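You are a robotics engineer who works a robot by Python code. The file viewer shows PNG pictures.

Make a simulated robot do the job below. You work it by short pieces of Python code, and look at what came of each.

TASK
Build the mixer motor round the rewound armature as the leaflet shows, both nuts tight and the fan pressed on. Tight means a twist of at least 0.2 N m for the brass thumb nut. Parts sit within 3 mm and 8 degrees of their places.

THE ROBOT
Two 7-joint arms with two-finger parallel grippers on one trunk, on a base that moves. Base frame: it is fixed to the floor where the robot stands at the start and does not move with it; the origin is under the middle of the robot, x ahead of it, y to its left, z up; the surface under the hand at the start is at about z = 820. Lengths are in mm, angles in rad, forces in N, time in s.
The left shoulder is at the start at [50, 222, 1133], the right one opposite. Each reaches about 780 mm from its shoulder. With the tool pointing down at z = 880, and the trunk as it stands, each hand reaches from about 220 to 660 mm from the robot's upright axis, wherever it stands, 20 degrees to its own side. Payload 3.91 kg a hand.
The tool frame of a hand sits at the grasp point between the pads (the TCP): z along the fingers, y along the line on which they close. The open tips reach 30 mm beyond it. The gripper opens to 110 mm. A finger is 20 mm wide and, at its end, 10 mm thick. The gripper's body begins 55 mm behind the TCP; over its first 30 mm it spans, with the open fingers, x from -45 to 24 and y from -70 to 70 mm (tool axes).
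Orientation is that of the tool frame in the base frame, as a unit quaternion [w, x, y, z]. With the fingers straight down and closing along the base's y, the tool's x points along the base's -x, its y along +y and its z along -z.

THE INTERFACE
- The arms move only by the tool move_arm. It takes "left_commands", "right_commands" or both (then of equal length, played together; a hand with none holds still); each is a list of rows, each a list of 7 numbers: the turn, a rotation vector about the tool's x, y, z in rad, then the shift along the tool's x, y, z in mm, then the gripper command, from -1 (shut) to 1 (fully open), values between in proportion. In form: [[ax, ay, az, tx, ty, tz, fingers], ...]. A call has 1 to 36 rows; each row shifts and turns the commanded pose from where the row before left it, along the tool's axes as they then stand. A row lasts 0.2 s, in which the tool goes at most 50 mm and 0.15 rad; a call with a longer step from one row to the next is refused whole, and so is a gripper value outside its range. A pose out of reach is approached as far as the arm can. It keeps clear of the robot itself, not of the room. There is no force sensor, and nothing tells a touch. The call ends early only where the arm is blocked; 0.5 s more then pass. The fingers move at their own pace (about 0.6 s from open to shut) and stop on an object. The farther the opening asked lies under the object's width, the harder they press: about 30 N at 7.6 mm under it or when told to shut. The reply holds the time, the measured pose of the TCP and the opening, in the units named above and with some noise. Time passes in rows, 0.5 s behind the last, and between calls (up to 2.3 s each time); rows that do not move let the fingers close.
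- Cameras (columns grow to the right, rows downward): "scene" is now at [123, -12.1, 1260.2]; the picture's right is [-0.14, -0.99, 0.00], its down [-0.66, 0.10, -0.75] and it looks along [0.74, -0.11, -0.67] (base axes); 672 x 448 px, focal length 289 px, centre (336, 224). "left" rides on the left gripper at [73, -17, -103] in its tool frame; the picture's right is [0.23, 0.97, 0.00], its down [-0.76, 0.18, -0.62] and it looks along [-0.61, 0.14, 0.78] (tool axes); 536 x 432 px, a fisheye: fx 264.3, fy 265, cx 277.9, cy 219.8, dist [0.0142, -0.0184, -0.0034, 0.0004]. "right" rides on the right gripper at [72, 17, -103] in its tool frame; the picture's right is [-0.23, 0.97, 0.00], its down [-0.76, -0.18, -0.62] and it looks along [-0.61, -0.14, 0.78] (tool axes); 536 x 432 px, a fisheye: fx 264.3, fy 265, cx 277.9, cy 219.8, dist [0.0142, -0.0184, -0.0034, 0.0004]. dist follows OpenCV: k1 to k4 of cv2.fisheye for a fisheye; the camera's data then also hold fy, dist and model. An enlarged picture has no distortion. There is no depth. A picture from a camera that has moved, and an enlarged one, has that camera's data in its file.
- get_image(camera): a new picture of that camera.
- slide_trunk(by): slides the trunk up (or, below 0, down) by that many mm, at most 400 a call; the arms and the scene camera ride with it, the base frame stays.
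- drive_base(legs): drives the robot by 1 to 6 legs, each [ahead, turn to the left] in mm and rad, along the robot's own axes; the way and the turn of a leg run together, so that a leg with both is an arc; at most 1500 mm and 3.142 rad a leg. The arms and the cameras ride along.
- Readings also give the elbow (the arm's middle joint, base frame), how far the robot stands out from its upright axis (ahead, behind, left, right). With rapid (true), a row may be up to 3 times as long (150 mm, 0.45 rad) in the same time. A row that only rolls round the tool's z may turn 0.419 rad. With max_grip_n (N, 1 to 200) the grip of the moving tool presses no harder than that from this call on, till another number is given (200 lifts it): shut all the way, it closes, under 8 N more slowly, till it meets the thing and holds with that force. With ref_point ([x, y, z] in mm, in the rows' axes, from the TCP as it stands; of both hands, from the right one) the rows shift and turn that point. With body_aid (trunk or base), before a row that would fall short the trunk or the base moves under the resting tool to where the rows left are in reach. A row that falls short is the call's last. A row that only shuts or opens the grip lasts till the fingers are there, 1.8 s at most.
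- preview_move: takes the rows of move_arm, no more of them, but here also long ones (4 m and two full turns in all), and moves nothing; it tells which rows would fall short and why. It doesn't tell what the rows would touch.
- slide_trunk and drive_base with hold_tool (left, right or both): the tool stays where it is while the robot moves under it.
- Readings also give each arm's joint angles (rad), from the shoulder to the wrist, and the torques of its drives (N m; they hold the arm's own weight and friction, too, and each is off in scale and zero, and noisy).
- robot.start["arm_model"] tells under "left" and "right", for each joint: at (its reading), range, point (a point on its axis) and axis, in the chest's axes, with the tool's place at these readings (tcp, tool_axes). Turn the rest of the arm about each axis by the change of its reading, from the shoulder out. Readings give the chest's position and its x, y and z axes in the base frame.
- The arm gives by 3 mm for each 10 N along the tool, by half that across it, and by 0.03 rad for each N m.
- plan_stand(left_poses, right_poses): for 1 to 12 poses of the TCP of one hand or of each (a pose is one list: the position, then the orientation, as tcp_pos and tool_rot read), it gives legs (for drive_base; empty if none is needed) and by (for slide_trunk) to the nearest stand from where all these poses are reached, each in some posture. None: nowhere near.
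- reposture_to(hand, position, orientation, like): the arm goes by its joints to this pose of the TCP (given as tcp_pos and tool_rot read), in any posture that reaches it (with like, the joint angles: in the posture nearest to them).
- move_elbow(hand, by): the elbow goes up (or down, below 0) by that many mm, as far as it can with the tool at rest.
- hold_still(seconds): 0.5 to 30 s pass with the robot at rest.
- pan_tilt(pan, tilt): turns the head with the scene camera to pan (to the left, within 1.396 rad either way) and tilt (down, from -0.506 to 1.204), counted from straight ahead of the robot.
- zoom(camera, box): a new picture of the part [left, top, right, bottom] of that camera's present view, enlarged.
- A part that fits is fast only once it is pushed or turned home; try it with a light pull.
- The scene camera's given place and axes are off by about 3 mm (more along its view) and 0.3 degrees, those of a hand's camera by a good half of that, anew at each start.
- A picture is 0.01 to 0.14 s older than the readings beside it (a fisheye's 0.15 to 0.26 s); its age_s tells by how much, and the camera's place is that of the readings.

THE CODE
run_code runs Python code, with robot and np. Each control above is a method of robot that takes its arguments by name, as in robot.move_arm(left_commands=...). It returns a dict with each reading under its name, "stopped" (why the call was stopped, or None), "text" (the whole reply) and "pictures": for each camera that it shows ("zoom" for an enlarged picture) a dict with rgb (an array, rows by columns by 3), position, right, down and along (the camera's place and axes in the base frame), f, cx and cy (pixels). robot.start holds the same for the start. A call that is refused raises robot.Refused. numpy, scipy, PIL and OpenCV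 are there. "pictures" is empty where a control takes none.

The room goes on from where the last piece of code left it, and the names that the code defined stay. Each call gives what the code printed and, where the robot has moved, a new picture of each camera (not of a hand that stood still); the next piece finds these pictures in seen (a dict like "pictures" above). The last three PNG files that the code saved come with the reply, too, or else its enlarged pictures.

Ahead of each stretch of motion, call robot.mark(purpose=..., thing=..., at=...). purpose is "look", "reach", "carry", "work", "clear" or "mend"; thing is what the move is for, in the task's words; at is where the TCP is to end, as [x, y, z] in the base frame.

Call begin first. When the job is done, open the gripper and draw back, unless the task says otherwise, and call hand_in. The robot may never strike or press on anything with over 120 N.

Request:
begin()

```text
The code runs in /workdir/runs/start0.
clock: 0.0
left_tcp_pos: [376.3, 201.0, 1184.9]
left_tool_rot: [0.0, -0.001, 1.0, 0.0]
left_width: 110.0
left_joint angles: [2.079, 0.794, -1.4, 1.742, 2.054, -2.011, 1.091]
left_joint torques: [9.49, -2.18, 4.4, -2.06, -0.05, 0.0, 0.06]
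left_elbow: [243.5, 421.6, 1241.5]
right_tcp_pos: [377.5, -140.4, 1153.0]
right_tool_rot: [0.0, 0.0, 1.0, 0.0]
right_width: 110.1
right_joint angles: [1.869, 0.634, -1.223, 1.791, -1.187, 2.011, -1.855]
right_joint torques: [16.34, -0.02, 7.0, -0.76, 0.13, -0.06, 0.08]
right_elbow: [287.1, -383.3, 1211.0]
trunk travel left (down, up): [-375.0, 107.0]
robot x, y, heading: [-0.5, -0.7, -0.002]
stands out: [423.0, 293.0, 487.0, 451.0]
chest position: [0.1, -0.0, 1133.0]
chest axes: [[1.0, 0.0, 0.0], [0.0, 1.0, 0.0], [0.0, 0.0, 1.0]]
head pan, tilt: [-0.145, 0.73]
at 0 s; pictures: scene, right, left
```

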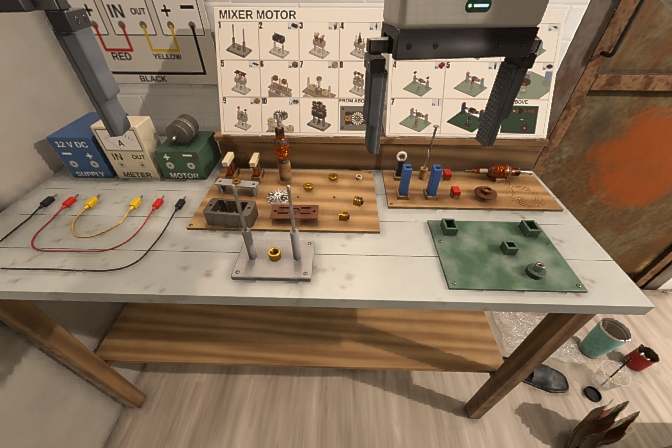

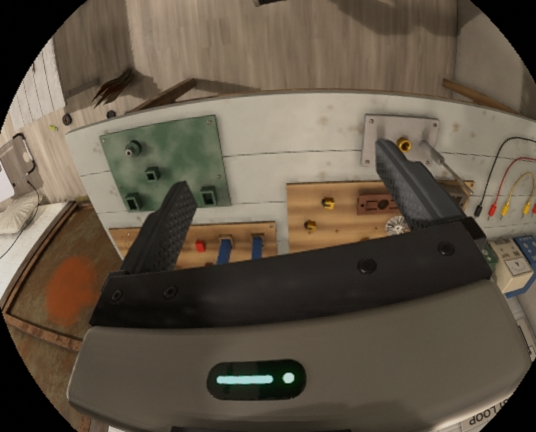

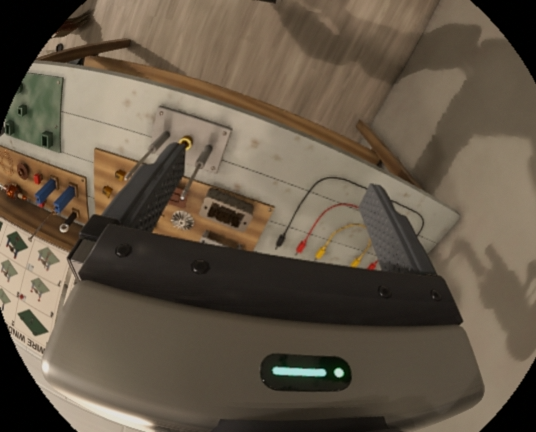

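```python
from PIL import Image
import json
print({k:v for k,v in robot.start.items() if k not in('pictures','text')})
def save(p,name):
    Image.fromarray(p['rgb']).save(name)
def z(cam,box,name):
    r=robot.zoom(camera=cam,box=box)
    p=r['pictures']['zoom']
    save(p,name)
    return p
a=z('scene',[210,0,390,135],'z1.png')
print({k:v for k,v in a.items() if k!='rgb'},a['rgb'].shape)
b=z('scene',[180,105,390,290],'z2.png')
```

```text
{'stopped': None, 'clock': 0.0, 'left_tcp_pos': [376.3, 201.0, 1184.9], 'left_tool_rot': [0.0, -0.001, 1.0, 0.0], 'left_width': 110.0, 'left_joint angles': [2.079, 0.794, -1.4, 1.742, 2.054, -2.011, 1.091], 'left_joint torques': [9.49, -2.18, 4.4, -2.06, -0.05, 0.0, 0.06], 'left_elbow': [243.5, 421.6, 1241.5], 'right_tcp_pos': [377.5, -140.4, 1153.0], 'right_tool_rot': [0.0, 0.0, 1.0, 0.0], 'right_width': 110.1, 'right_joint angles': [1.869, 0.634, -1.223, 1.791, -1.187, 2.011, -1.855], 'right_joint torques': [16.34, -0.02, 7.0, -0.76, 0.13, -0.06, 0.08], 'right_elbow': [287.1, -383.3, 1211.0], 'trunk travel left (down, up)': [-375.0, 107.0], 'robot x, y, heading': [-0.5, -0.7, -0.002], 'stands out': [423.0, 293.0, 487.0, 451.0], 'chest position': [0.1, -0.0, 1133.0], 'chest axes': [[1.0, 0.0, 0.0], [0.0, 1.0, 0.0], [0.0, 0.0, 1.0]], 'head pan, tilt': [-0.145, 0.73], 'arm_model': {'left': {'at': [2.07869, 0.7936, -1.3994, 1.74236, 2.05443, -2.0101, 1.09118], 'range': [[-1.15192, 2.96706], [-0.40143, 2.56563], [-2.56563, 2.56563], [0.03491, 2.51327], [-2.86234, 2.86234], [-2.00713, 2.00713], [-3.00197, 3.00197]], 'point': [[50.0, 157.8, 0.0], [50.0, 222.2, 0.0], [104.7, 285.9, 30.4], [243.0, 420.6, 111.3], [295.4, 358.3, 158.9], [377.4, 201.1, 242.1], [377.3, 201.1, 187.1]], 'axis': [[0.0, -1.0, 0.0], [-0.4863, 0.0, 0.8738], [-0.6128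, -0.7129, -0.341], [0.5854, -0.1196, -0.8019], [-0.4185, 0.8026, -0.4251], [-0.887, -0.4618, 0.0013], [0.0012, 0.0005, 1.0]], 'slides': [False, False, False, False, False, False, False], 'tcp': [377.2, 201.0, 52.1], 'tool_axes': [[-1.0, -0.0005, 0.0012], [-0.0005, 1.0, -0.0005], [-0.0012, -0.0005, -1.0]]}, 'right': {'at': [1.86942, 0.6339, -1.224, 1.79018, -1.18735, 2.00992, -1.85476], 'range': [[-1.15192, 2.96706], [-0.40143, 2.56563], [-2.56563, 2.56563], [0.03491, 2.51327], [-2.86234, 2.86234], [-2.00713, 2.00713], [-3.00197, 3.00197]], 'point': [[50.0, -157.8, 0.0], [50.0, -222.2, 0.0], [118.7, -275.1, 21.2], [287.8, -383.4, 80.3], [328.2, -311.6, 126.3], [378.0, -141.5, 209.6], [378.0, -141.5, 154.6]], 'axis': [[0.0, -1.0, 0.0], [0.2943, 0.0, -0.9557], [0.77, -0.5923, 0.2371], [-0.4691, -0.2738, 0.8396], [0.2544, 0.8685, 0.4254], [-0.9598, 0.2807, 0.0008], [-0.0007, 0.0005, -1.0]], 'slides': [False, False, False, False, False, False, False], 'tcp': [377.9, -141.4, 19.6], 'tool_axes': [[-1.0, 0.0006, 0.0007], [0.0006, 1.0, 0.0005], [-0.0007, 0.0005, -1.0]]}}}
{'position': array([ 123. ,  -12.1, 1260.2]), 'right': array([-0.1442, -0.9895,  0.    ]), 'down': array([-0.659,  0.096, -0.746]), 'along': array([ 0.7382, -0.1076, -0.666 ]), 'f': 960.1, 'cx': 455.5, 'cy': 743.3, 'age_s': 0.047} (448, 672, 3)
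at 0 s; pictures: z1.png, z2.png
```

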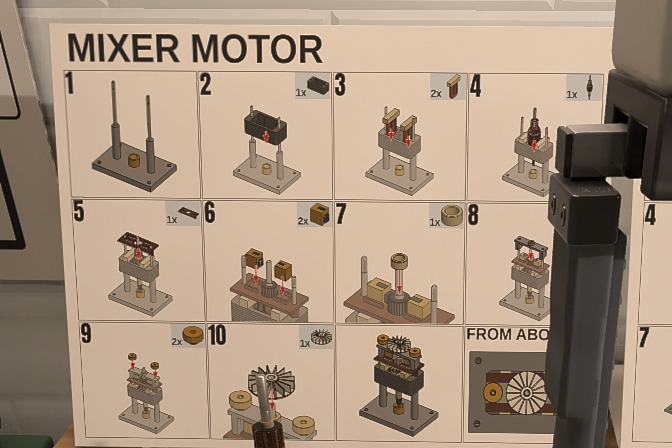

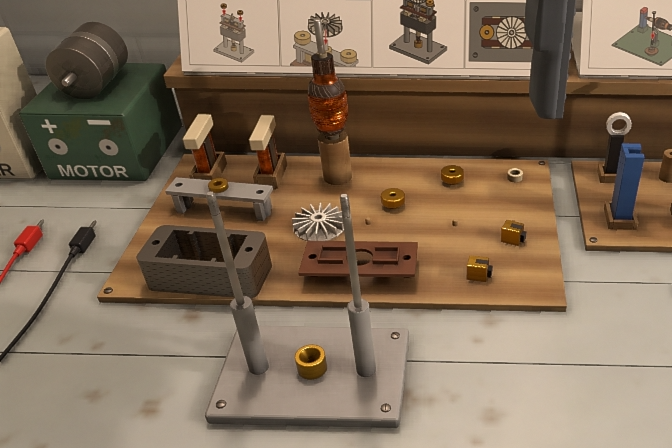

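```python
a=z('scene',[222,18,302,62],'z1.png')
a=z('scene',[296,18,376,62],'z2.png')
a=z('scene',[222,57,302,101],'z3.png')
```

```text
at 0 s; pictures: z1.png, z2.png, z3.png
```

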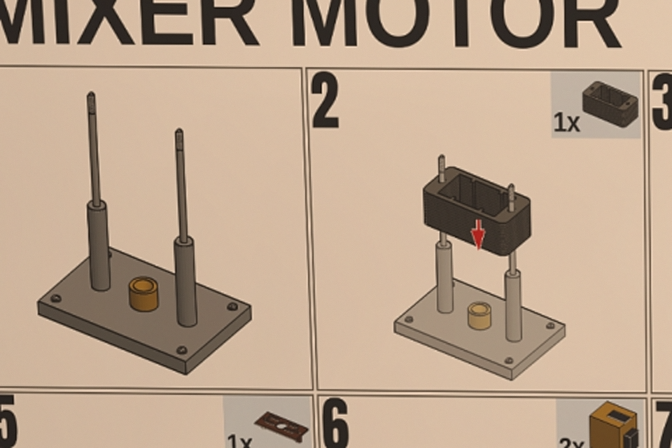

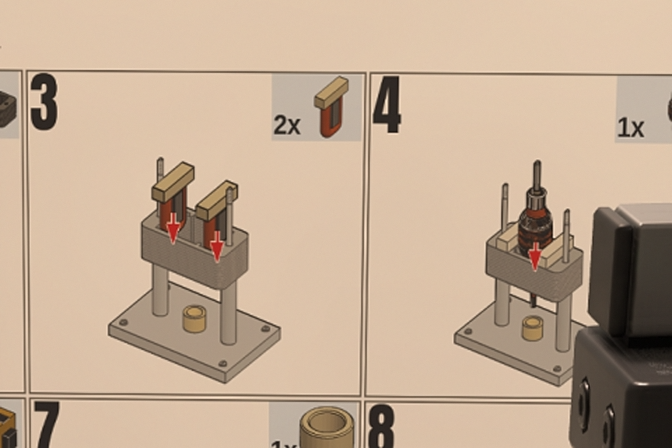

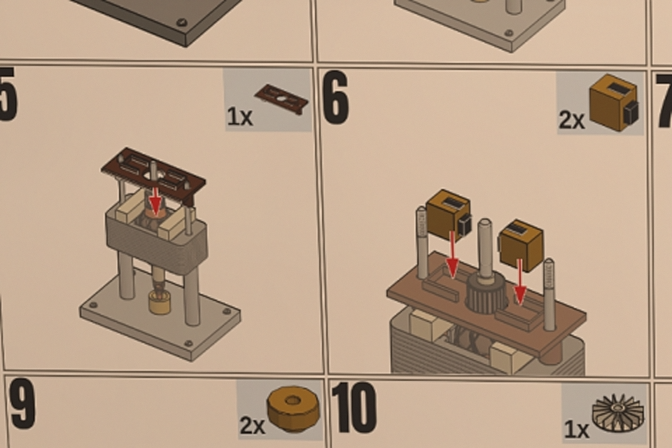

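```python
a=z('scene',[296,57,376,101],'z1.png')
a=z('scene',[222,92,302,136],'z2.png')
a=z('scene',[296,92,376,136],'z3.png')
```

```text
at 0 s; pictures: z1.png, z2.png, z3.png
```

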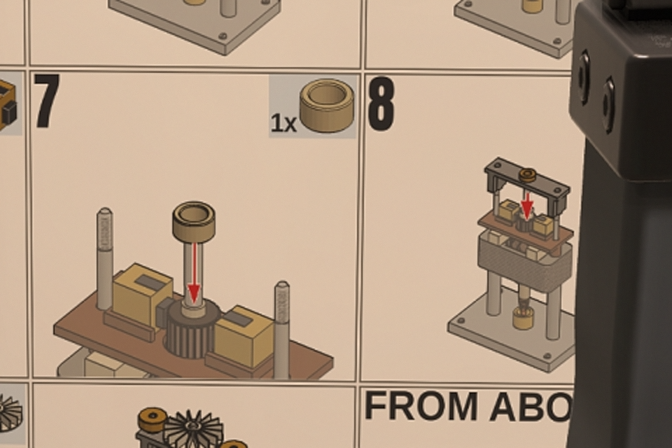

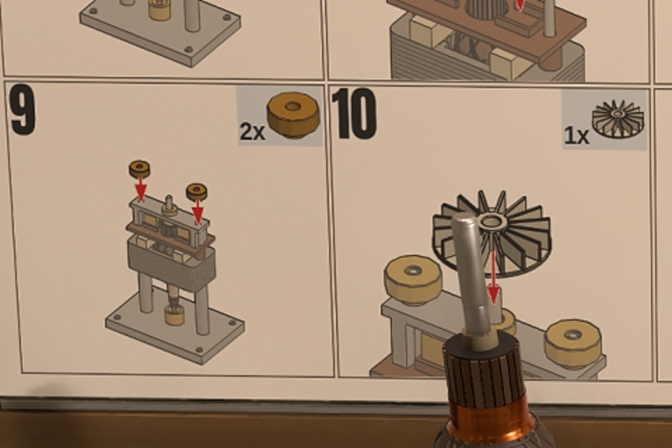

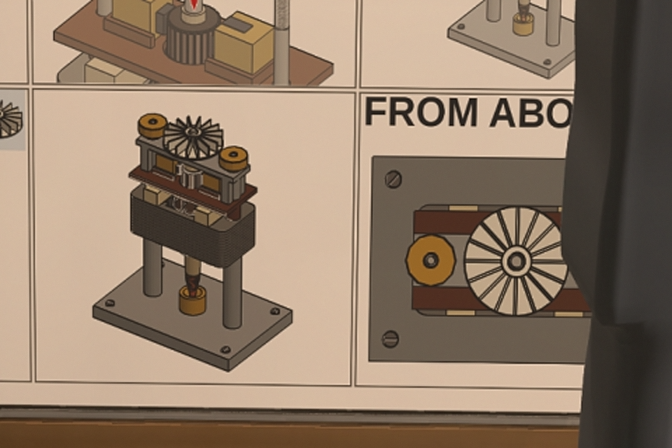

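```python
a=z('scene',[195,140,305,230],'z1.png')
a=z('scene',[265,150,375,230],'z2.png')
a=z('scene',[215,175,335,285],'z3.png')
```

```text
at 0 s; pictures: z1.png, z2.png, z3.png
```

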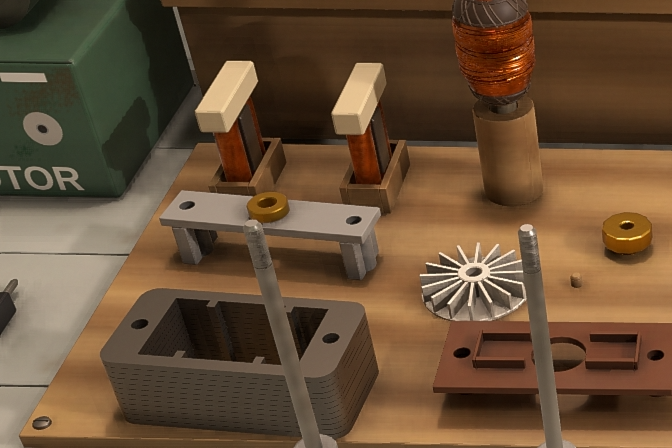

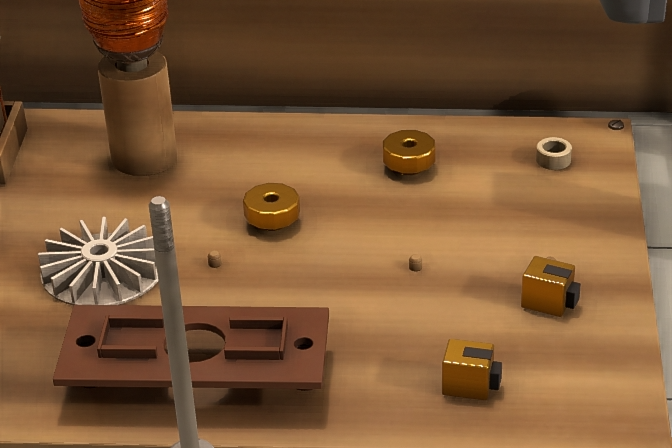

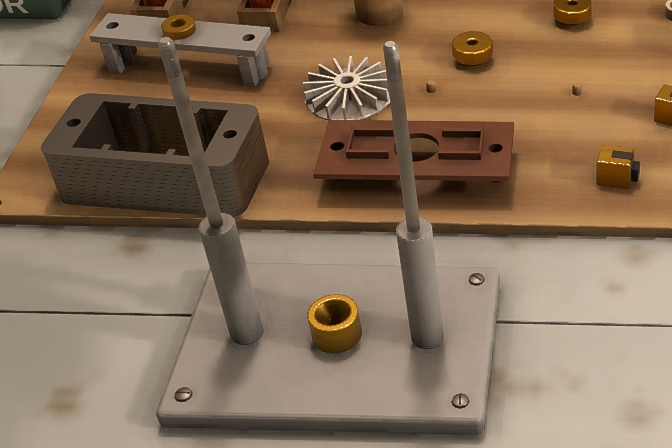

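```python
import cv2
from scipy.spatial.transform import Rotation as Rot
np.set_printoptions(precision=2,suppress=True,linewidth=150)
P={}
def z(cam,box,name):
    r=robot.zoom(camera=cam,box=[float(b) for b in box])
    p=r['pictures']['zoom']
    save(p,name+'.png'); P[name]=p
    return p
def ray(p,u,v):
    if isinstance(p,str): p=P[p]
    if 'dist' in p and p.get('dist') is not None:
        K=np.array([[p['f'],0,p['cx']],[0,p.get('fy',p['f']),p['cy']],[0,0,1]])
        x,y=cv2.fisheye.undistortPoints(np.array([[[u,v]]],float),K,np.array(p['dist'],float))[0,0]
    else:
        x=(u-p['cx'])/p['f']; y=(v-p['cy'])/p.get('fy',p['f'])
    d=np.array(p['right'])*x+np.array(p['down'])*y+np.array(p['along'])
    return np.array(p['position'],float),d/np.linalg.norm(d)
def onz(p,u,v,zz):
    o,d=ray(p,u,v); return o+d*(zz-o[2])/d[2]
def proj(p,X):
    if isinstance(p,str): p=P[p]
    X=np.array(X,float)-np.array(p['position'])
    c=np.array([X@np.array(p['right']),X@np.array(p['down']),X@np.array(p['along'])])
    if 'dist' in p and p.get('dist') is not None:
        r=np.hypot(c[0],c[1]); th=np.arctan2(r,c[2]); k=p['dist']
        td=th*(1+k[0]*th**2+k[1]*th**4+k[2]*th**6+k[3]*th**8)
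        return np.array([p['cx']+p['f']*td*c[0]/r,p['cy']+p.get('fy',p['f'])*td*c[1]/r])
    return np.array([p['cx']+p['f']*c[0]/c[2],p['cy']+p.get('fy',p['f'])*c[1]/c[2]])
def tri(*obs):
    A=np.zeros((3,3));b=np.zeros(3);rs=[]
    for p,u,v in obs:
        o,d=ray(p,u,v);M=np.eye(3)-np.outer(d,d);A+=M;b+=M@o;rs.append((o,M))
    X=np.linalg.solve(A,b)
    return X,[round(float(np.linalg.norm(M@(X-o))),2) for o,M in rs]
for c in ['left','right']:
    print({k:v for k,v in robot.start['pictures'][c].items() if k!='rgb'})
a=z('left',[130,90,250,210],'L0a'); print({k:v for k,v in a.items() if k!='rgb'},a['rgb'].shape)
a=z('left',[160,170,280,260],'L0b')
a=z('right',[350,100,480,220],'R0a')
```

```text
{'position': array([ 304.5,  184.5, 1288.4]), 'right': array([-0.23,  0.97,  0.  ]), 'down': array([0.76, 0.18, 0.62]), 'along': array([ 0.6 ,  0.14, -0.78]), 'f': 264.3, 'cx': 277.9, 'cy': 219.8, 'fy': 265.0, 'dist': array([ 0.01, -0.02, -0.  ,  0.  ]), 'model': 'fisheye', 'age_s': 0.158}
{'position': array([ 305.2, -125.3, 1256.2]), 'right': array([ 0.23,  0.97, -0.  ]), 'down': array([ 0.76, -0.18,  0.62]), 'along': array([ 0.61, -0.14, -0.78]), 'f': 264.3, 'cx': 277.9, 'cy': 219.8, 'fy': 265.0, 'dist': array([ 0.01, -0.02, -0.  ,  0.  ]), 'model': 'fisheye', 'age_s': 0.204}
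{'position': array([ 304.5,  184.5, 1288.4]), 'right': array([-0.23,  0.97,  0.  ]), 'down': array([0.76, 0.18, 0.62]), 'along': array([ 0.6 ,  0.14, -0.78]), 'f': 917.3, 'cx': 632.8, 'cy': 562.0, 'age_s': 0.158} (536, 536, 3)
at 0 s; pictures: L0a.png, L0b.png, R0a.png
```

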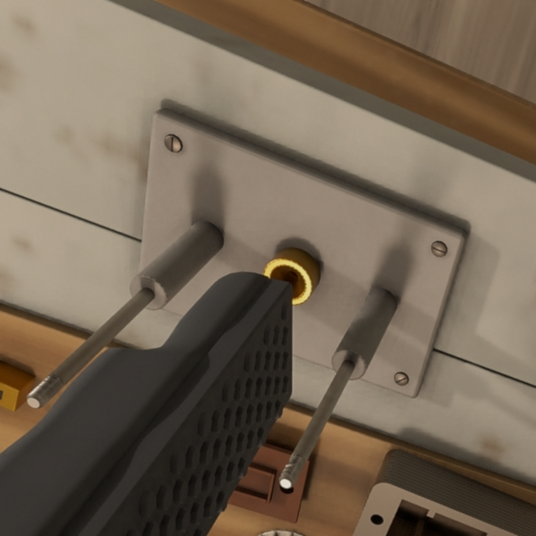

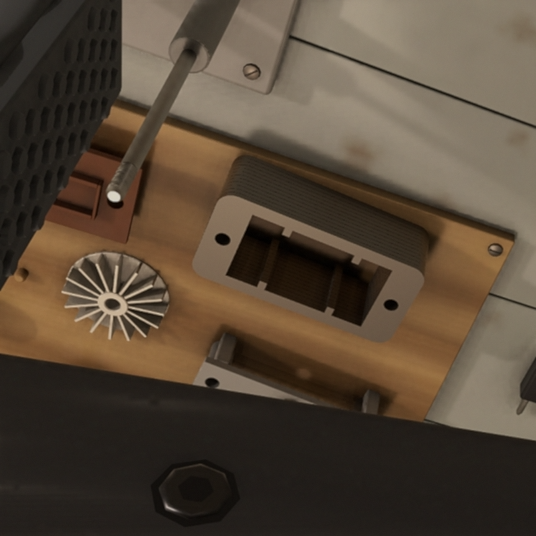

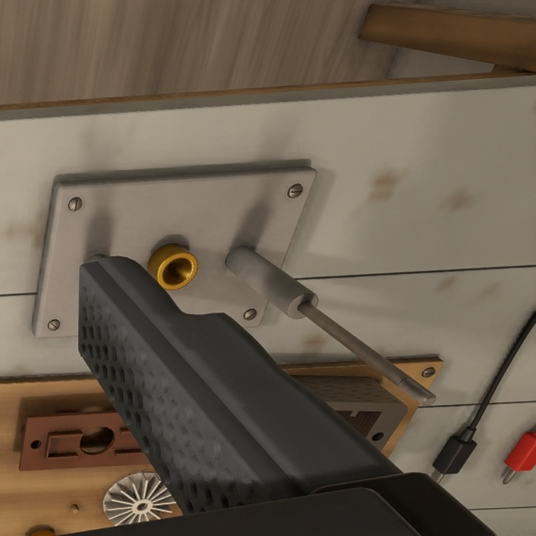

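```python
a=z('right',[280,170,410,260],'R0b')
a=z('scene',[215,175,335,285],'S0base')
a=z('scene',[180,170,290,240],'S0l')
```

```text
at 0 s; pictures: R0b.png, S0base.png, S0l.png
```

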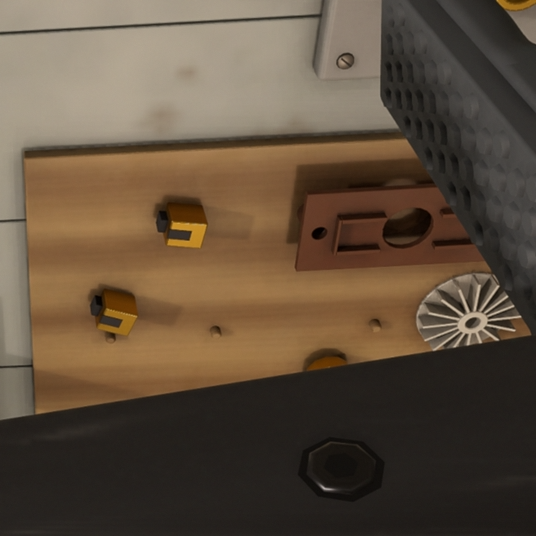

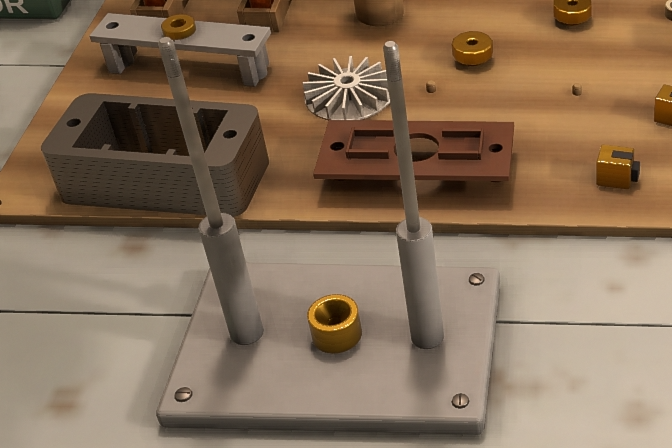

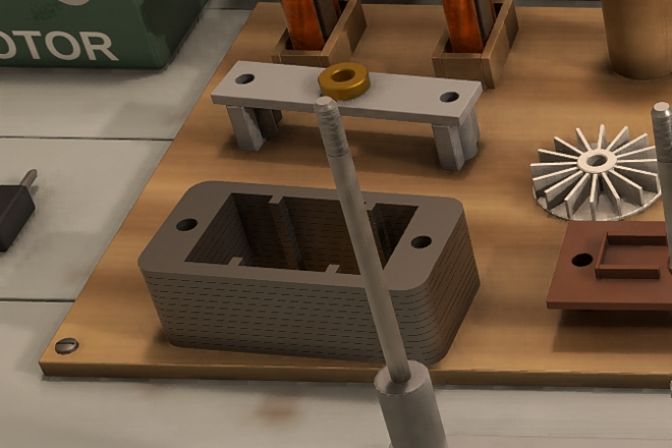

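```python
a=z('scene',[280,160,390,240],'S0r')
a=z('scene',[210,105,320,195],'S0arm')
a=z('left',[80,140,200,240],'L0c')
```

```text
at 0 s; pictures: S0r.png, S0arm.png, L0c.png
```

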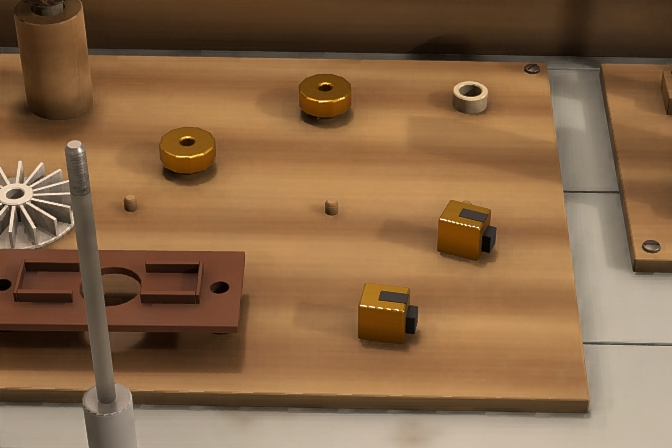

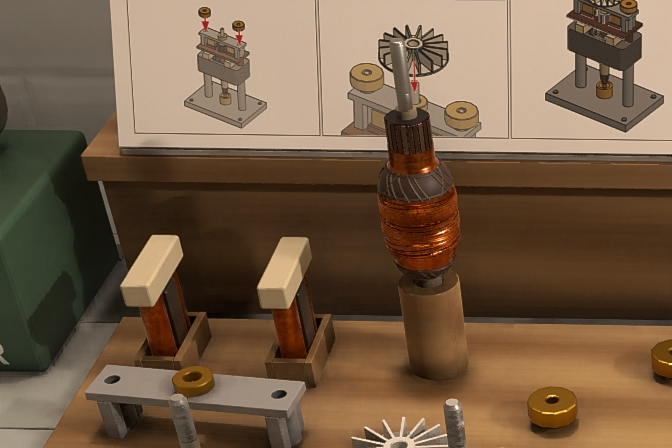

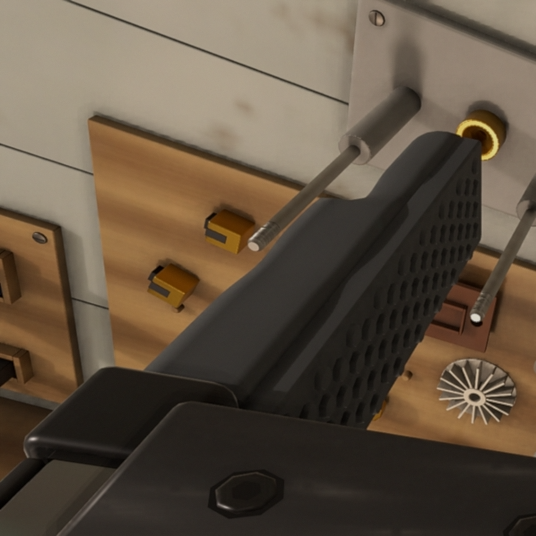

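```python
T={
'scr_nl':[('S0base',183,394),('L0a',439,249),('R0a',295,190)],
'scr_nr':[('S0base',460,400),('L0a',173,143),('R0a',75,204)],
'scr_fr':[('S0base',476,279),('R0a',53,325)],
'scr_fl':[('L0a',401,378),('R0a',250,314)],
'studL':[('S0base',166,42),('L0a',286,483),('R0a',432,399)],
'studR':[('S0base',391,45),('L0a',34,402)],
'bush':[('S0base',334,310),('L0a',289,281),('R0a',176,270)],
'shL':[('S0base',217,226),('L0a',349,363),('R0a',304,306)],
'shR':[('S0base',414,230),('L0a',148,293)],
'stat_hL':[('S0l',186,225),('L0b',391,305),('R0a',377,437)],
'stat_hR':[('S0l',421,242),('L0b',222,239)],
'fan':[('S0l',596,160),('L0b',112,303),('R0b',472,322)],
'plate_hR':[('S0r',220,288),('R0b',319,233)],
'plate_hL':[('S0l',582,260),('L0b',115,202)],
'trayscr':[('S0l',66,346),('L0b',495,250),('R0a',428,372)],
'br_hR':[('S0l',449,97),('L0b',212,383)],
'peg1':[('S0r',130,198),('R0b',376,326),('L0b',20,275)],
'peg2':[('S0r',331,202),('R0b',215,332)],
}
for k,v in T.items(): print(k,*tri(*v))
```

```text
scr_nl [484.49 124.35 835.76] [5.58, 3.91, 1.95]
scr_nr [463.38  -0.69 834.93] [5.19, 3.64, 1.83]
scr_fr [530.7  -17.35 847.92] [0.77, 0.77]
scr_fl [561.12 114.47 831.98] [0.64, 0.64]
studL [ 519.49   98.39 1002.41] [6.01, 3.79, 2.68]
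studR [511.16   9.48 996.52] [3.79, 3.79]
bush [512.3   55.13 849.69] [6.47, 4.67, 2.12]
shL [519.26  98.46 905.54] [5.72, 4.05, 2.09]
shR [509.99  10.15 898.83] [3.76, 3.76]
stat_hL [658.56 194.02 865.66] [5.54, 4.23, 1.61]
stat_hR [643.01 108.68 859.1 ] [4.29, 4.29]
fan [712.07  50.84 840.39] [5.3, 3.96, 1.54]
plate_hR [611.86 -34.8  863.  ] [1.2, 1.2]
plate_hL [645.18  53.37 842.53] [4.17, 4.17]
trayscr [637.38 241.82 831.91] [5.63, 4.27, 1.48]
br_hR [751.74 107.53 848.95] [4.32, 4.32]
peg1 [710.03   1.28 833.45] [5.72, 1.64, 4.2]
peg2 [676.89 -88.09 850.55] [0.23, 0.23]
at 0 s; pictures: none, as the robot has not moved
```

```python
for k,v in T.items():
    h=[o for o in v if o[0][0]!='S']
    if len(h)>1:
        X,r=tri(*h); s=[o for o in v if o[0][0]=='S']
        print(k,X,r,[ (proj(o[0],X)-np.array(o[1:]))/P[o[0]]['f']*1000 for o in s])
for n in ['L0a','R0a','S0base']:
    print(n,[np.round(P[n][k],4).tolist() for k in ['position','right','down','along']],P[n]['f'],P[n]['cx'],P[n]['cy'])
a=z('scene',[350,20,550,160],'S0grip')
a=z('scene',[40,0,180,150],'S0gripL')
```

```text
scr_nl [484.38 127.63 832.22] [0.05, 0.05] [array([-14.01,  11.14])]
scr_nr [463.34   1.58 831.1 ] [0.01, 0.01] [array([-11.34,  11.31])]
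scr_fl [561.12 114.47 831.98] [0.64, 0.64] []
studL [ 519.13  101.93 1001.33] [0.2, 0.2] [array([-20.45,   7.83])]
bush [512.66  58.31 844.75] [0.19, 0.19] [array([-13.55,  13.9 ])]
shL [519.09 101.71 903.73] [0.97, 0.97] [array([-16.14,   8.18])]
stat_hL [659.28 197.52 863.01] [1.21, 1.21] [array([-12.45,   7.14])]
fan [713.04  53.37 837.37] [1.08, 1.08] [array([-9.05,  7.39])]
trayscr [638.32 245.84 828.5 ] [0.9, 0.9] [array([-12.91,   7.93])]
peg1 [711.29   3.66 829.72] [0.97, 0.97] [array([-9.01,  8.59])]
L0a [[304.5, 184.5, 1288.4], [-0.2292, 0.9734, 0.0006], [0.763, 0.1793, 0.6211], [0.6045, 0.1427, -0.7838]] 917.3 632.8 562.0
R0a [[305.2, -125.3, 1256.2], [0.2288, 0.9735, -0.0002], [0.7617, -0.1788, 0.6227], [0.6061, -0.1426, -0.7825]] 684.7 -191.6 482.5
S0base [[123.0, -12.1, 1260.2], [-0.1442, -0.9895, 0.0], [-0.659, 0.096, -0.746], [0.7382, -0.1076, -0.666]] 1178.3 584.4 199.6
at 0 s; pictures: S0grip.png, S0gripL.png
```

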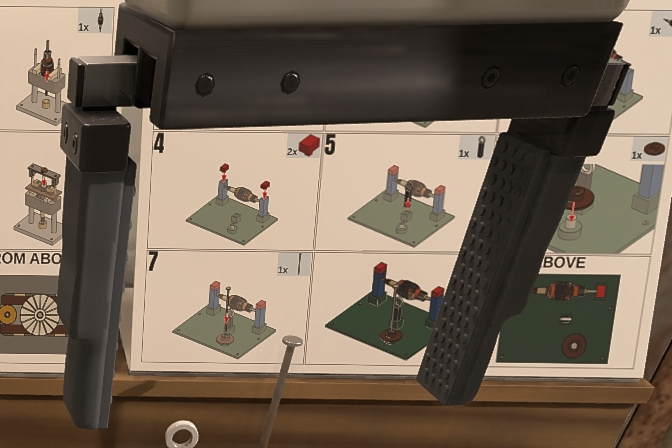

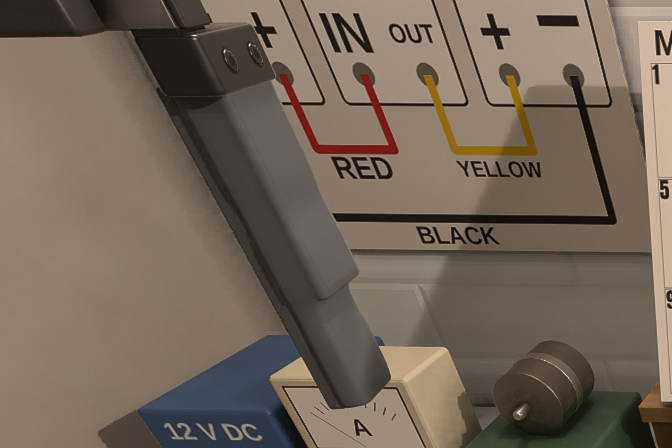

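```python
from scipy.optimize import least_squares
def corr(p,x):
    # x: rotvec(3), shift(3) in camera axes
    q=dict(p); R=np.array([p['right'],p['down'],p['along']],float).T
    R2=R@Rot.from_rotvec(x[:3]).as_matrix()
    q['right'],q['down'],q['along']=R2.T
    q['position']=np.array(p['position'],float)+R@x[3:]
    return q
names=list(T)
X0=np.array([tri(*T[k])[0] for k in names])
def res(v):
    c={'S':v[:6],'L':v[6:12],'R':v[12:18]}; X=v[18:].reshape(-1,3); r=[]
    for k,x in zip(names,X):
        for n,u,w in T[k]:
            r+=list((proj(corr(P[n],c[n[0]]),x)-[u,w])/1.0)
    r+=list(c['S']/np.array([.005,.005,.005,3,3,5]))
    for h in 'LR': r+=list(c[h]/np.array([.003,.003,.003,1.7,1.7,2.5]))
    return np.array(r)
s=least_squares(res,np.r_[np.zeros(18),X0.ravel()],x_scale='jac')
v=s.x; print(np.round(v[:18].reshape(3,6)*[1000,1000,1000,1,1,1],2), s.cost)
for k,x in zip(names,v[18:].reshape(-1,3)): print(k,x)
cS=v[:6].copy()
def S(n): return corr(P[n],cS)
P['S0']=robot.start['pictures']['scene']
for nm,n,u,w,zz in [('edge1','S0',100,299,820),('edge2','S0',500,305,820),('coil1 foot','S0arm',172,345,838),('coil2 foot','S0arm',300,350,838),('arm foot','S0arm',440,362,826),('nut1','S0r',187,142,840),('nut2','S0r',325,87,840),('ring','S0r',470,91,834),('b1','S0r',385,295,845),('b2','S0r',466,213,845),('bridge','S0l',344,75,860),('back','S0r',300,58,826),('shelf','S0',300,366,250)]:
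    print(nm,onz(S(n),u,w,zz))
```

```text
[[-3.87  2.26 -1.16 -5.61  1.87 -6.05]
 [-1.99 -0.86 -0.13 -1.12 -0.03 -1.84]
 [ 0.67  0.9  -1.03 -0.46  0.42  2.56]] 17.847281890734738
scr_nl [484.84 126.11 832.61]
scr_nr [463.33   0.11 832.61]
scr_fr [541.29 -12.96 830.52]
scr_fl [561.39 112.75 832.51]
studL [ 519.63   99.8  1001.31]
studR [ 505.73   12.9  1000.76]
bush [512.67  56.29 847.4 ]
shL [519.45  99.84 903.5 ]
shR [505.43  12.96 902.56]
stat_hL [659.88 196.21 862.76]
stat_hR [637.04 110.68 863.26]
fan [712.3   51.86 838.97]
plate_hR [625.27 -31.2  846.48]
plate_hL [639.51  55.74 846.5 ]
trayscr [639.22 244.72 828.01]
br_hR [744.54 109.43 853.43]
peg1 [710.     2.09 832.39]
peg2 [692.47 -86.49 833.98]
edge1 [467.87 364.69 820.  ]
edge2 [ 354.63 -331.21  820.  ]
coil1 foot [824.45 174.26 838.  ]
coil2 foot [809.51 105.11 838.  ]
arm foot [805.76  31.29 826.  ]
nut1 [739.65 -26.34 840.  ]
nut2 [776.55 -95.27 840.  ]
ring [ 772.43 -165.63  834.  ]
b1 [612.76 -96.96 845.  ]
b2 [ 662.   -140.37  845.  ]
bridge [756.51 150.99 860.  ]
back [826.94 -89.39 826.  ]
shelf [537.73  53.45 250.  ]
at 0 s; pictures: none, as the robot has not moved
```

```python
a=z('right',[150,0,400,130],'Rtop'); a=z('left',[150,0,400,130],'Ltop')
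def qd(yaw):
    # fingers down, closing along base y turned by yaw
    R=Rot.from_euler('z',yaw)*Rot.from_quat([0,1,0,0]); q=R.as_quat(); return [q[3],q[0],q[1],q[2]]
th=-0.161
Lp=[[824,174,920]+qd(th-np.pi/2),[810,105,920]+qd(th-np.pi/2),[648,153,875]+qd(th-np.pi/2),[513,56,1080]+qd(th-np.pi/2),[513,56,955]+qd(th-np.pi/2),[756,151,870]+qd(th-np.pi/2)]
Rp=[[806,31,1000]+qd(th+np.pi/2),[776,-95,860]+qd(th+np.pi/2),[772,-165,858]+qd(th+np.pi/2),[513,56,1080]+qd(th+np.pi/2),[513,56,975]+qd(th+np.pi/2)]
r=robot.plan_stand(left_poses=Lp,right_poses=Rp); print(r['text'])
```

```text
legs: None
by: None
at 0 s; pictures: scene, Rtop.png, Ltop.png
```

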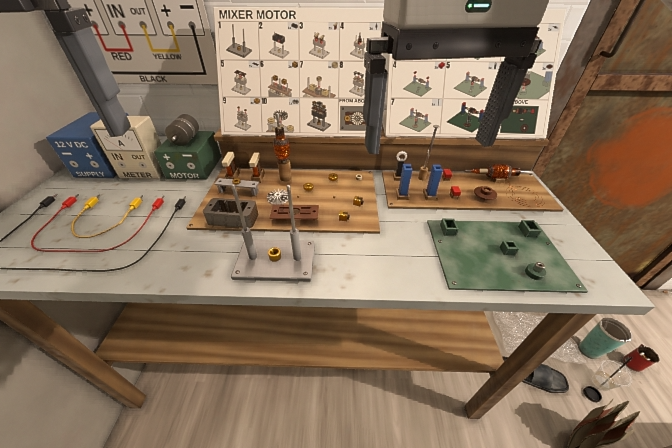

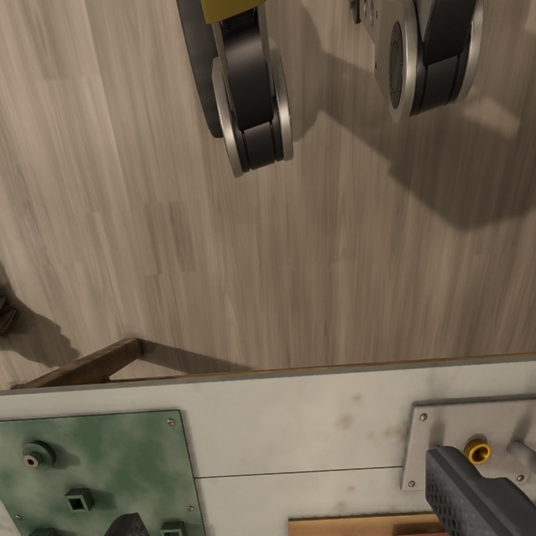

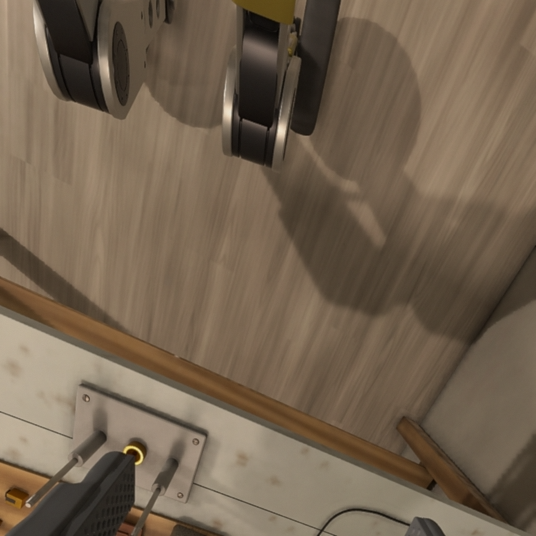

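```python
print(tri(('Rtop',262,168),('Ltop',85,104)),tri(('Rtop',432,108),('Ltop',255,162)))
print(onz('Rtop',138,350,0),onz('Ltop',405,420,0))
for nm,L,R in [('L',Lp,None),('R',None,Rp),('L0',Lp[:1],None),('Lfar',Lp[:3],None),('Lnear',Lp[3:5],None),('Rfar',None,Rp[:3]),('Rnear',None,Rp[3:5])]:
    kw={}
    if L: kw['left_poses']=L
    if R: kw['right_poses']=R
    r=robot.plan_stand(**kw); print(nm,r['text'])
```

```text
(array([ 187.79, -118.68,  461.28]), [0.77, 0.77]) (array([185.12, 124.32, 448.27]), [0.29, 0.29])
[ 391.65 -555.31    0.  ] [582.37 687.96   0.  ]
L legs: [[0.0, 0.785], [212.1, 0.0], [0.0, -1.833]]
by: -100.0
R legs: [[0.0, -0.464], [167.7, 0.0], [0.0, 1.511]]
by: 0.0
L0 legs: [[150.0, 0.0], [0.0, -1.047]]
by: 0.0
Lfar legs: [[150.0, 0.0], [0.0, -1.047]]
by: 0.0
Lnear legs: [[75.0, 0.0]]
by: 0.0
Rfar legs: [[0.0, 0.785], [318.2, 0.0], [0.0, -0.262]]
by: 0.0
Rnear legs: [[0.0, 0.785], [106.1, 0.0], [0.0, -0.785]]
by: 0.0
at 0 s; pictures: scene
```

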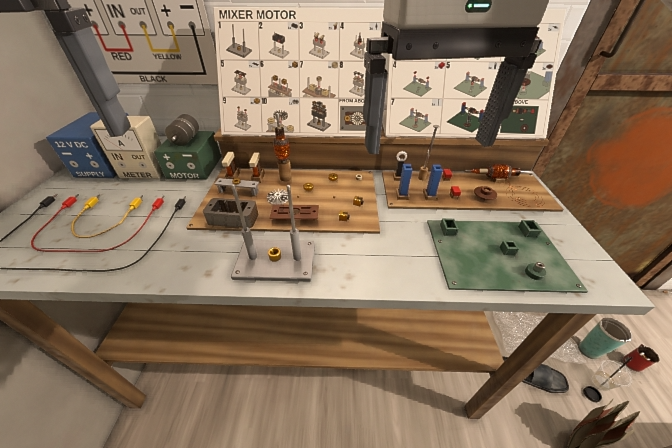

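```python
AM=robot.start['arm_model']
def fk(h,q):
    m=AM[h]; R=np.eye(3); t=np.zeros(3); pts=[];axs=[]
    for i in range(7):
        a=np.array(m['axis'][i]);a=a/np.linalg.norm(a);p=np.array(m['point'][i])
        pts.append(R@p+t);axs.append(R@a)
        Ri=Rot.from_rotvec(a*(q[i]-m['at'][i])).as_matrix()
        t=R@(p-Ri@p)+t; R=R@Ri
    return R@np.array(m['tcp'])+t, R@np.array(m['tool_axes']).T, np.array(pts),np.array(axs)
for h in ['left','right']:
    m=AM[h]; q=np.array(m['at']); 
    for j4 in [0.035,0.2,0.4,0.6,0.8]:
        q[3]=j4; p,R,pts,_=fk(h,q); print(h,j4,np.linalg.norm(pts[5]-pts[1]).round(1),end='; ')
    print()
B=np.array([512.6,56.3]); nv=np.array([np.cos(th),np.sin(th)]); uv=np.array([-np.sin(th),np.cos(th)])
parts={'coil1':(824,174,930),'coil2':(810,105,930),'arm':(806,31,1000),'nut1':(740,-26,858),'nut2':(777,-95,858),'ring':(772,-166,858),'bridge':(757,151,870),'fan':(712,52,858),'asm':(513,56,1060)}
def evalstand(x,y,hd,dz):
    Rz=np.array([[np.cos(hd),-np.sin(hd)],[np.sin(hd),np.cos(hd)]])
    out={}
    for k,p in parts.items():
        out[k]=[int(np.linalg.norm(np.r_[np.array([x,y])+Rz@[50,s*222],1133+dz]-np.array(p)-[0,0,190])) for s in (1,-1)]
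    d=np.array([x,y])-B
    print(np.round([x,y,hd,dz],2),'n,u',round(d@nv),round(d@uv),out)
for n_,u_ in [(-300,-120),(-300,-60),(-300,-20),(-300,-200),(-280,-120),(-320,-60)]:
    xy=B+n_*nv+u_*uv; evalstand(*xy,th,0)
evalstand(200,0,0,0);evalstand(215,0,0,0)
```

```text
left 0.035 586.3; left 0.2 586.7; left 0.4 581.9; left 0.6 571.3; left 0.8 555.0; 
right 0.035 586.3; right 0.2 586.7; right 0.4 581.9; right 0.6 571.3; right 0.8 555.0; 
[197.24 -14.06  -0.16   0.  ] n,u -300 -120 {'coil1': [542, 740], 'coil2': [535, 691], 'arm': [552, 656], 'nut1': [516, 577], 'nut2': [580, 590], 'ring': [615, 572], 'bridge': [482, 676], 'fan': [461, 586], 'asm': [294, 439]}
[206.86  45.17  -0.16   0.  ] n,u -300 -60 {'coil1': [538, 700], 'coil2': [539, 655], 'arm': [564, 625], 'nut1': [536, 548], 'nut2': [605, 569], 'ring': [645, 558], 'bridge': [482, 635], 'fan': [474, 550], 'asm': [320, 394]}
[213.27  84.65  -0.16   0.  ] n,u -300 -20 {'coil1': [539, 675], 'coil2': [546, 633], 'arm': [575, 607], 'nut1': [553, 532], 'nut2': [623, 558], 'ring': [667, 552], 'bridge': [486, 610], 'fan': [487, 529], 'asm': [342, 367]}
[184.42 -93.02  -0.16   0.  ] n,u -300 -200 {'coil1': [557, 797], 'coil2': [540, 745], 'arm': [546, 704], 'nut1': [499, 622], 'nut2': [557, 626], 'ring': [583, 600], 'bridge': [494, 734], 'fan': [455, 640], 'asm': [277, 504]}
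[216.98 -17.26  -0.16   0.  ] n,u -280 -120 {'coil1': [522, 726], 'coil2': [515, 676], 'arm': [532, 640], 'nut1': [497, 560], 'nut2': [562, 572], 'ring': [598, 553], 'bridge': [462, 662], 'fan': [442, 571], 'asm': [277, 428]}
[187.12  48.37  -0.16   0.  ] n,u -320 -60 {'coil1': [558, 716], 'coil2': [559, 672], 'arm': [583, 642], 'nut1': [554, 566], 'nut2': [622, 588], 'ring': [661, 577], 'bridge': [502, 650], 'fan': [493, 567], 'asm': [336, 407]}
[200   0   0   0] n,u -300 -106 {'coil1': [576, 697], 'coil2': [572, 648], 'arm': [590, 613], 'nut1': [555, 534], 'nut2': [620, 548], 'ring': [655, 531], 'bridge': [517, 633], 'fan': [499, 543], 'asm': [332, 400]}
[215   0   0   0] n,u -285 -103 {'coil1': [561, 685], 'coil2': [557, 635], 'arm': [576, 599], 'nut1': [542, 520], 'nut2': [608, 534], 'ring': [644, 517], 'bridge': [502, 621], 'fan': [485, 531], 'asm': [320, 390]}
at 0 s; pictures: none, as the robot has not moved
```

```python
robot.mark(purpose='look',thing='motor base and the gap to the bench',at=[376,201,1185])
r=robot.pan_tilt(pan=0.12,tilt=0.98); print(r['text'])
```

```text
clock: 1.2
left_tcp_pos: [376.3, 201.0, 1184.9]
left_tool_rot: [0.0, -0.001, 1.0, 0.0]
left_width: 110.0
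left_joint angles: [2.079, 0.794, -1.4, 1.742, 2.054, -2.011, 1.091]
left_joint torques: [9.11, -2.3, 4.44, -1.68, -0.02, 0.02, 0.04]
left_elbow: [243.5, 421.6, 1241.5]
right_tcp_pos: [377.5, -140.4, 1153.0]
right_tool_rot: [0.0, 0.0, 1.0, 0.0]
right_width: 110.1
right_joint angles: [1.869, 0.634, -1.223, 1.791, -1.187, 2.011, -1.855]
right_joint torques: [16.31, -0.03, 6.97, -0.88, 0.14, -0.07, 0.09]
right_elbow: [287.1, -383.3, 1211.0]
trunk travel left (down, up): [-375.0, 107.0]
robot x, y, heading: [-0.5, -0.7, -0.002]
stands out: [423.0, 293.0, 487.0, 451.0]
chest position: [0.1, -0.0, 1133.0]
chest axes: [[1.0, 0.0, 0.0], [0.0, 1.0, 0.0], [0.0, 0.0, 1.0]]
head pan, tilt: [0.122, 0.979]
at 1 s; pictures: scene
```

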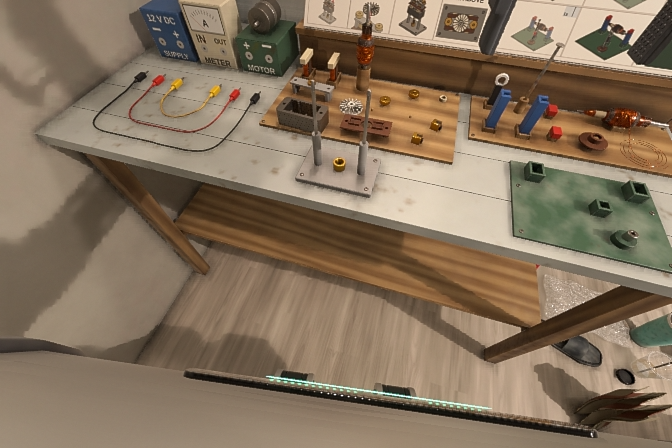

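```python
P['S1']=seen['scene']
a=z('scene',[280,70,400,200],'S1base')
robot.mark(purpose='reach',thing='mixer motor parts on the bench',at=[603,162,1185])
r=robot.drive_base(legs=[[212,-0.08]]); print(r['text'])
```

```text
clock: 7.3
left_tcp_pos: [590.4, 163.9, 1186.0]
left_tool_rot: [0.0, 0.038, 0.999, 0.001]
left_width: 110.0
left_joint angles: [2.079, 0.794, -1.4, 1.742, 2.054, -2.011, 1.091]
left_joint torques: [9.33, -1.97, 4.71, -2.35, 0.0, -0.01, 0.01]
left_elbow: [474.5, 392.5, 1242.5]
right_tcp_pos: [565.3, -177.9, 1151.9]
right_tool_rot: [0.001, 0.038, 0.999, 0.0]
right_width: 110.1
right_joint angles: [1.869, 0.634, -1.223, 1.791, -1.187, 2.011, -1.855]
right_joint torques: [16.22, 0.03, 7.02, -0.87, 0.13, -0.07, 0.09]
right_elbow: [455.8, -411.1, 1214.2]
trunk travel left (down, up): [-375.0, 107.0]
robot x, y, heading: [200.4, -8.3, -0.072]
stands out: [423.0, 293.0, 487.0, 451.0]
chest position: [199.1, -7.0, 1134.2]
chest axes: [[0.997, -0.0768, 0.0], [0.0768, 0.997, 0.0], [0.0, 0.0, 1.0]]
head pan, tilt: [0.122, 0.979]
stopped in leg 1: the robot was blocked (the scanner: something stands in the base's way); the commanded pose is now the measured one
at 7 s; pictures: scene, right, left, S1base.png
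```

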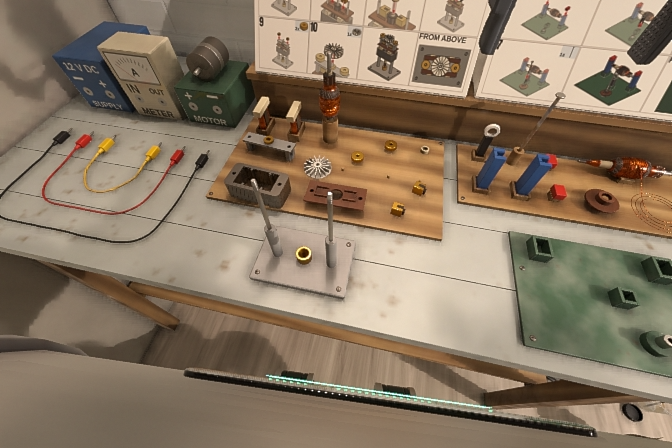

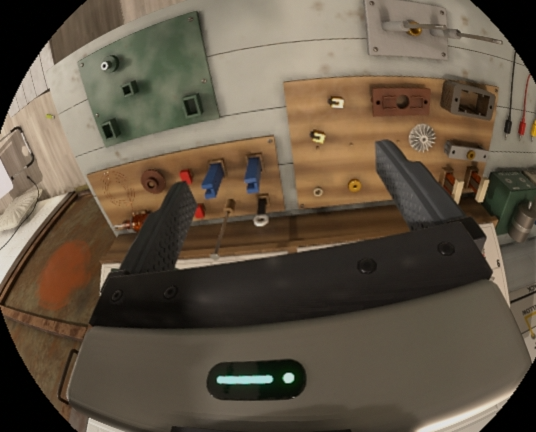

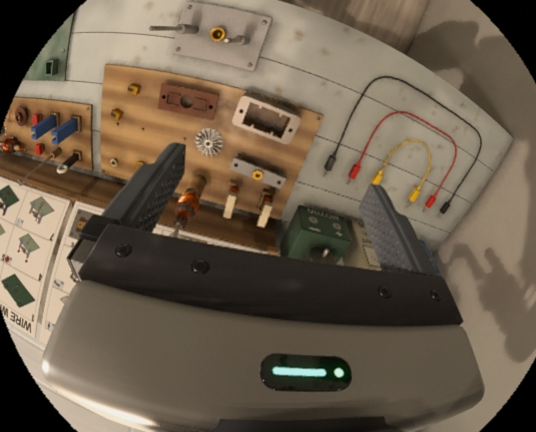

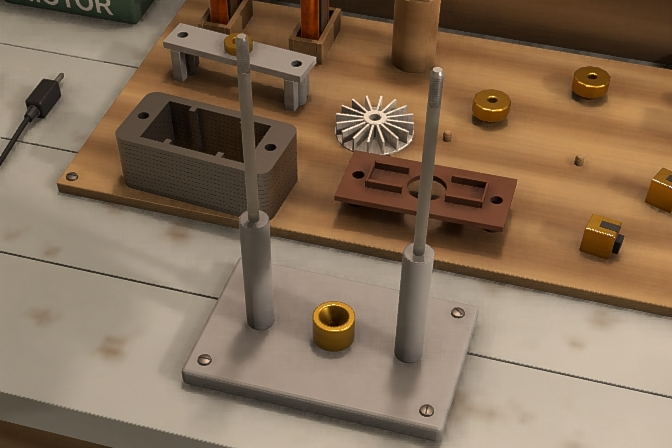

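```python
P['S2']=seen['scene'];P['L2']=seen['left'];P['R2']=seen['right']
a=z('left',[145,0,285,80],'L2base')
a=z('left',[225,85,315,195],'L2stat')
a=z('left',[150,75,240,165],'L2plate')
```

```text
at 7 s; pictures: L2base.png, L2stat.png, L2plate.png
```

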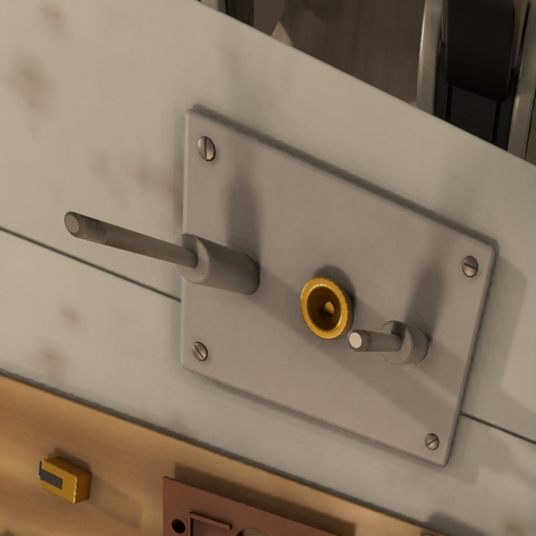

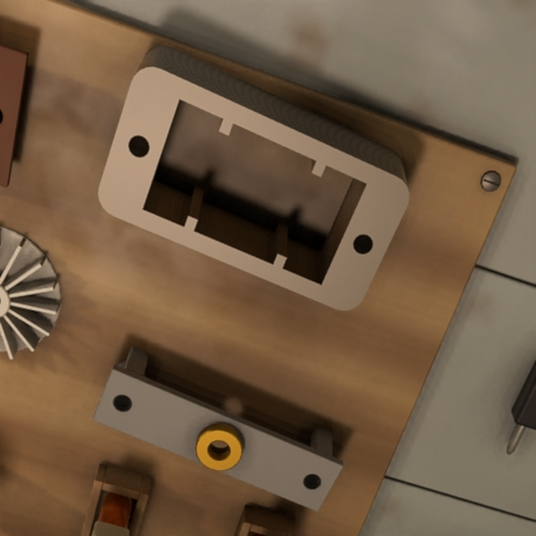

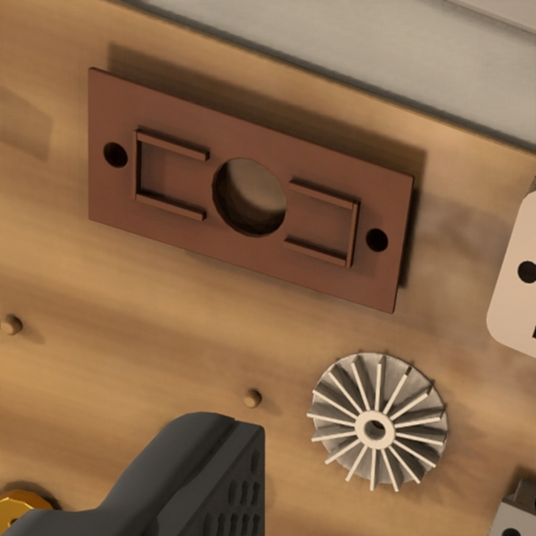

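```python
a=z('left',[165,150,295,240],'L2far')
a=z('right',[355,0,510,70],'R2base')
a=z('right',[400,70,500,210],'R2l')
```

```text
at 7 s; pictures: L2far.png, R2base.png, R2l.png
```

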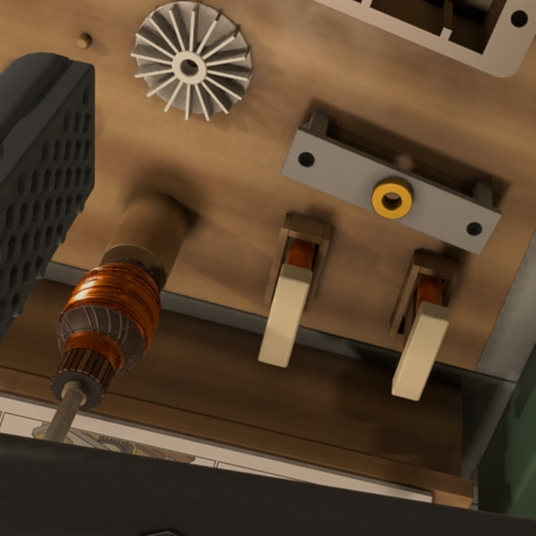

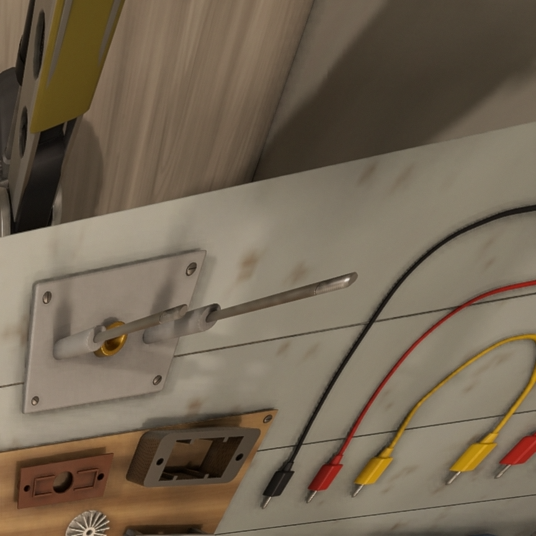

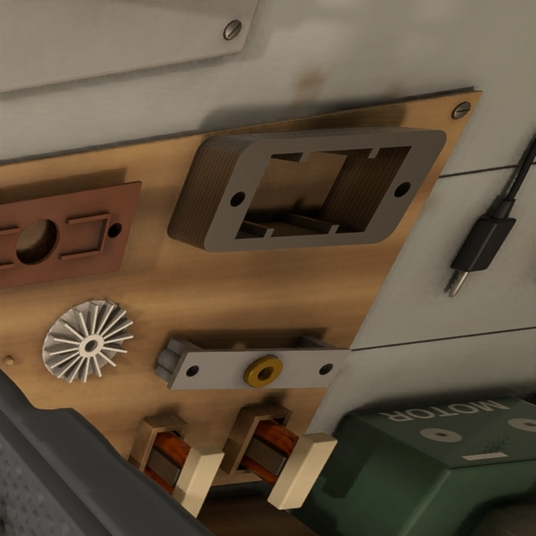

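```python
a=z('scene',[240,175,370,300],'S2base')
a=z('scene',[200,130,312,210],'S2stat')
a=z('scene',[240,40,360,150],'S2far')
```

```text
at 7 s; pictures: S2base.png, S2stat.png, S2far.png
```

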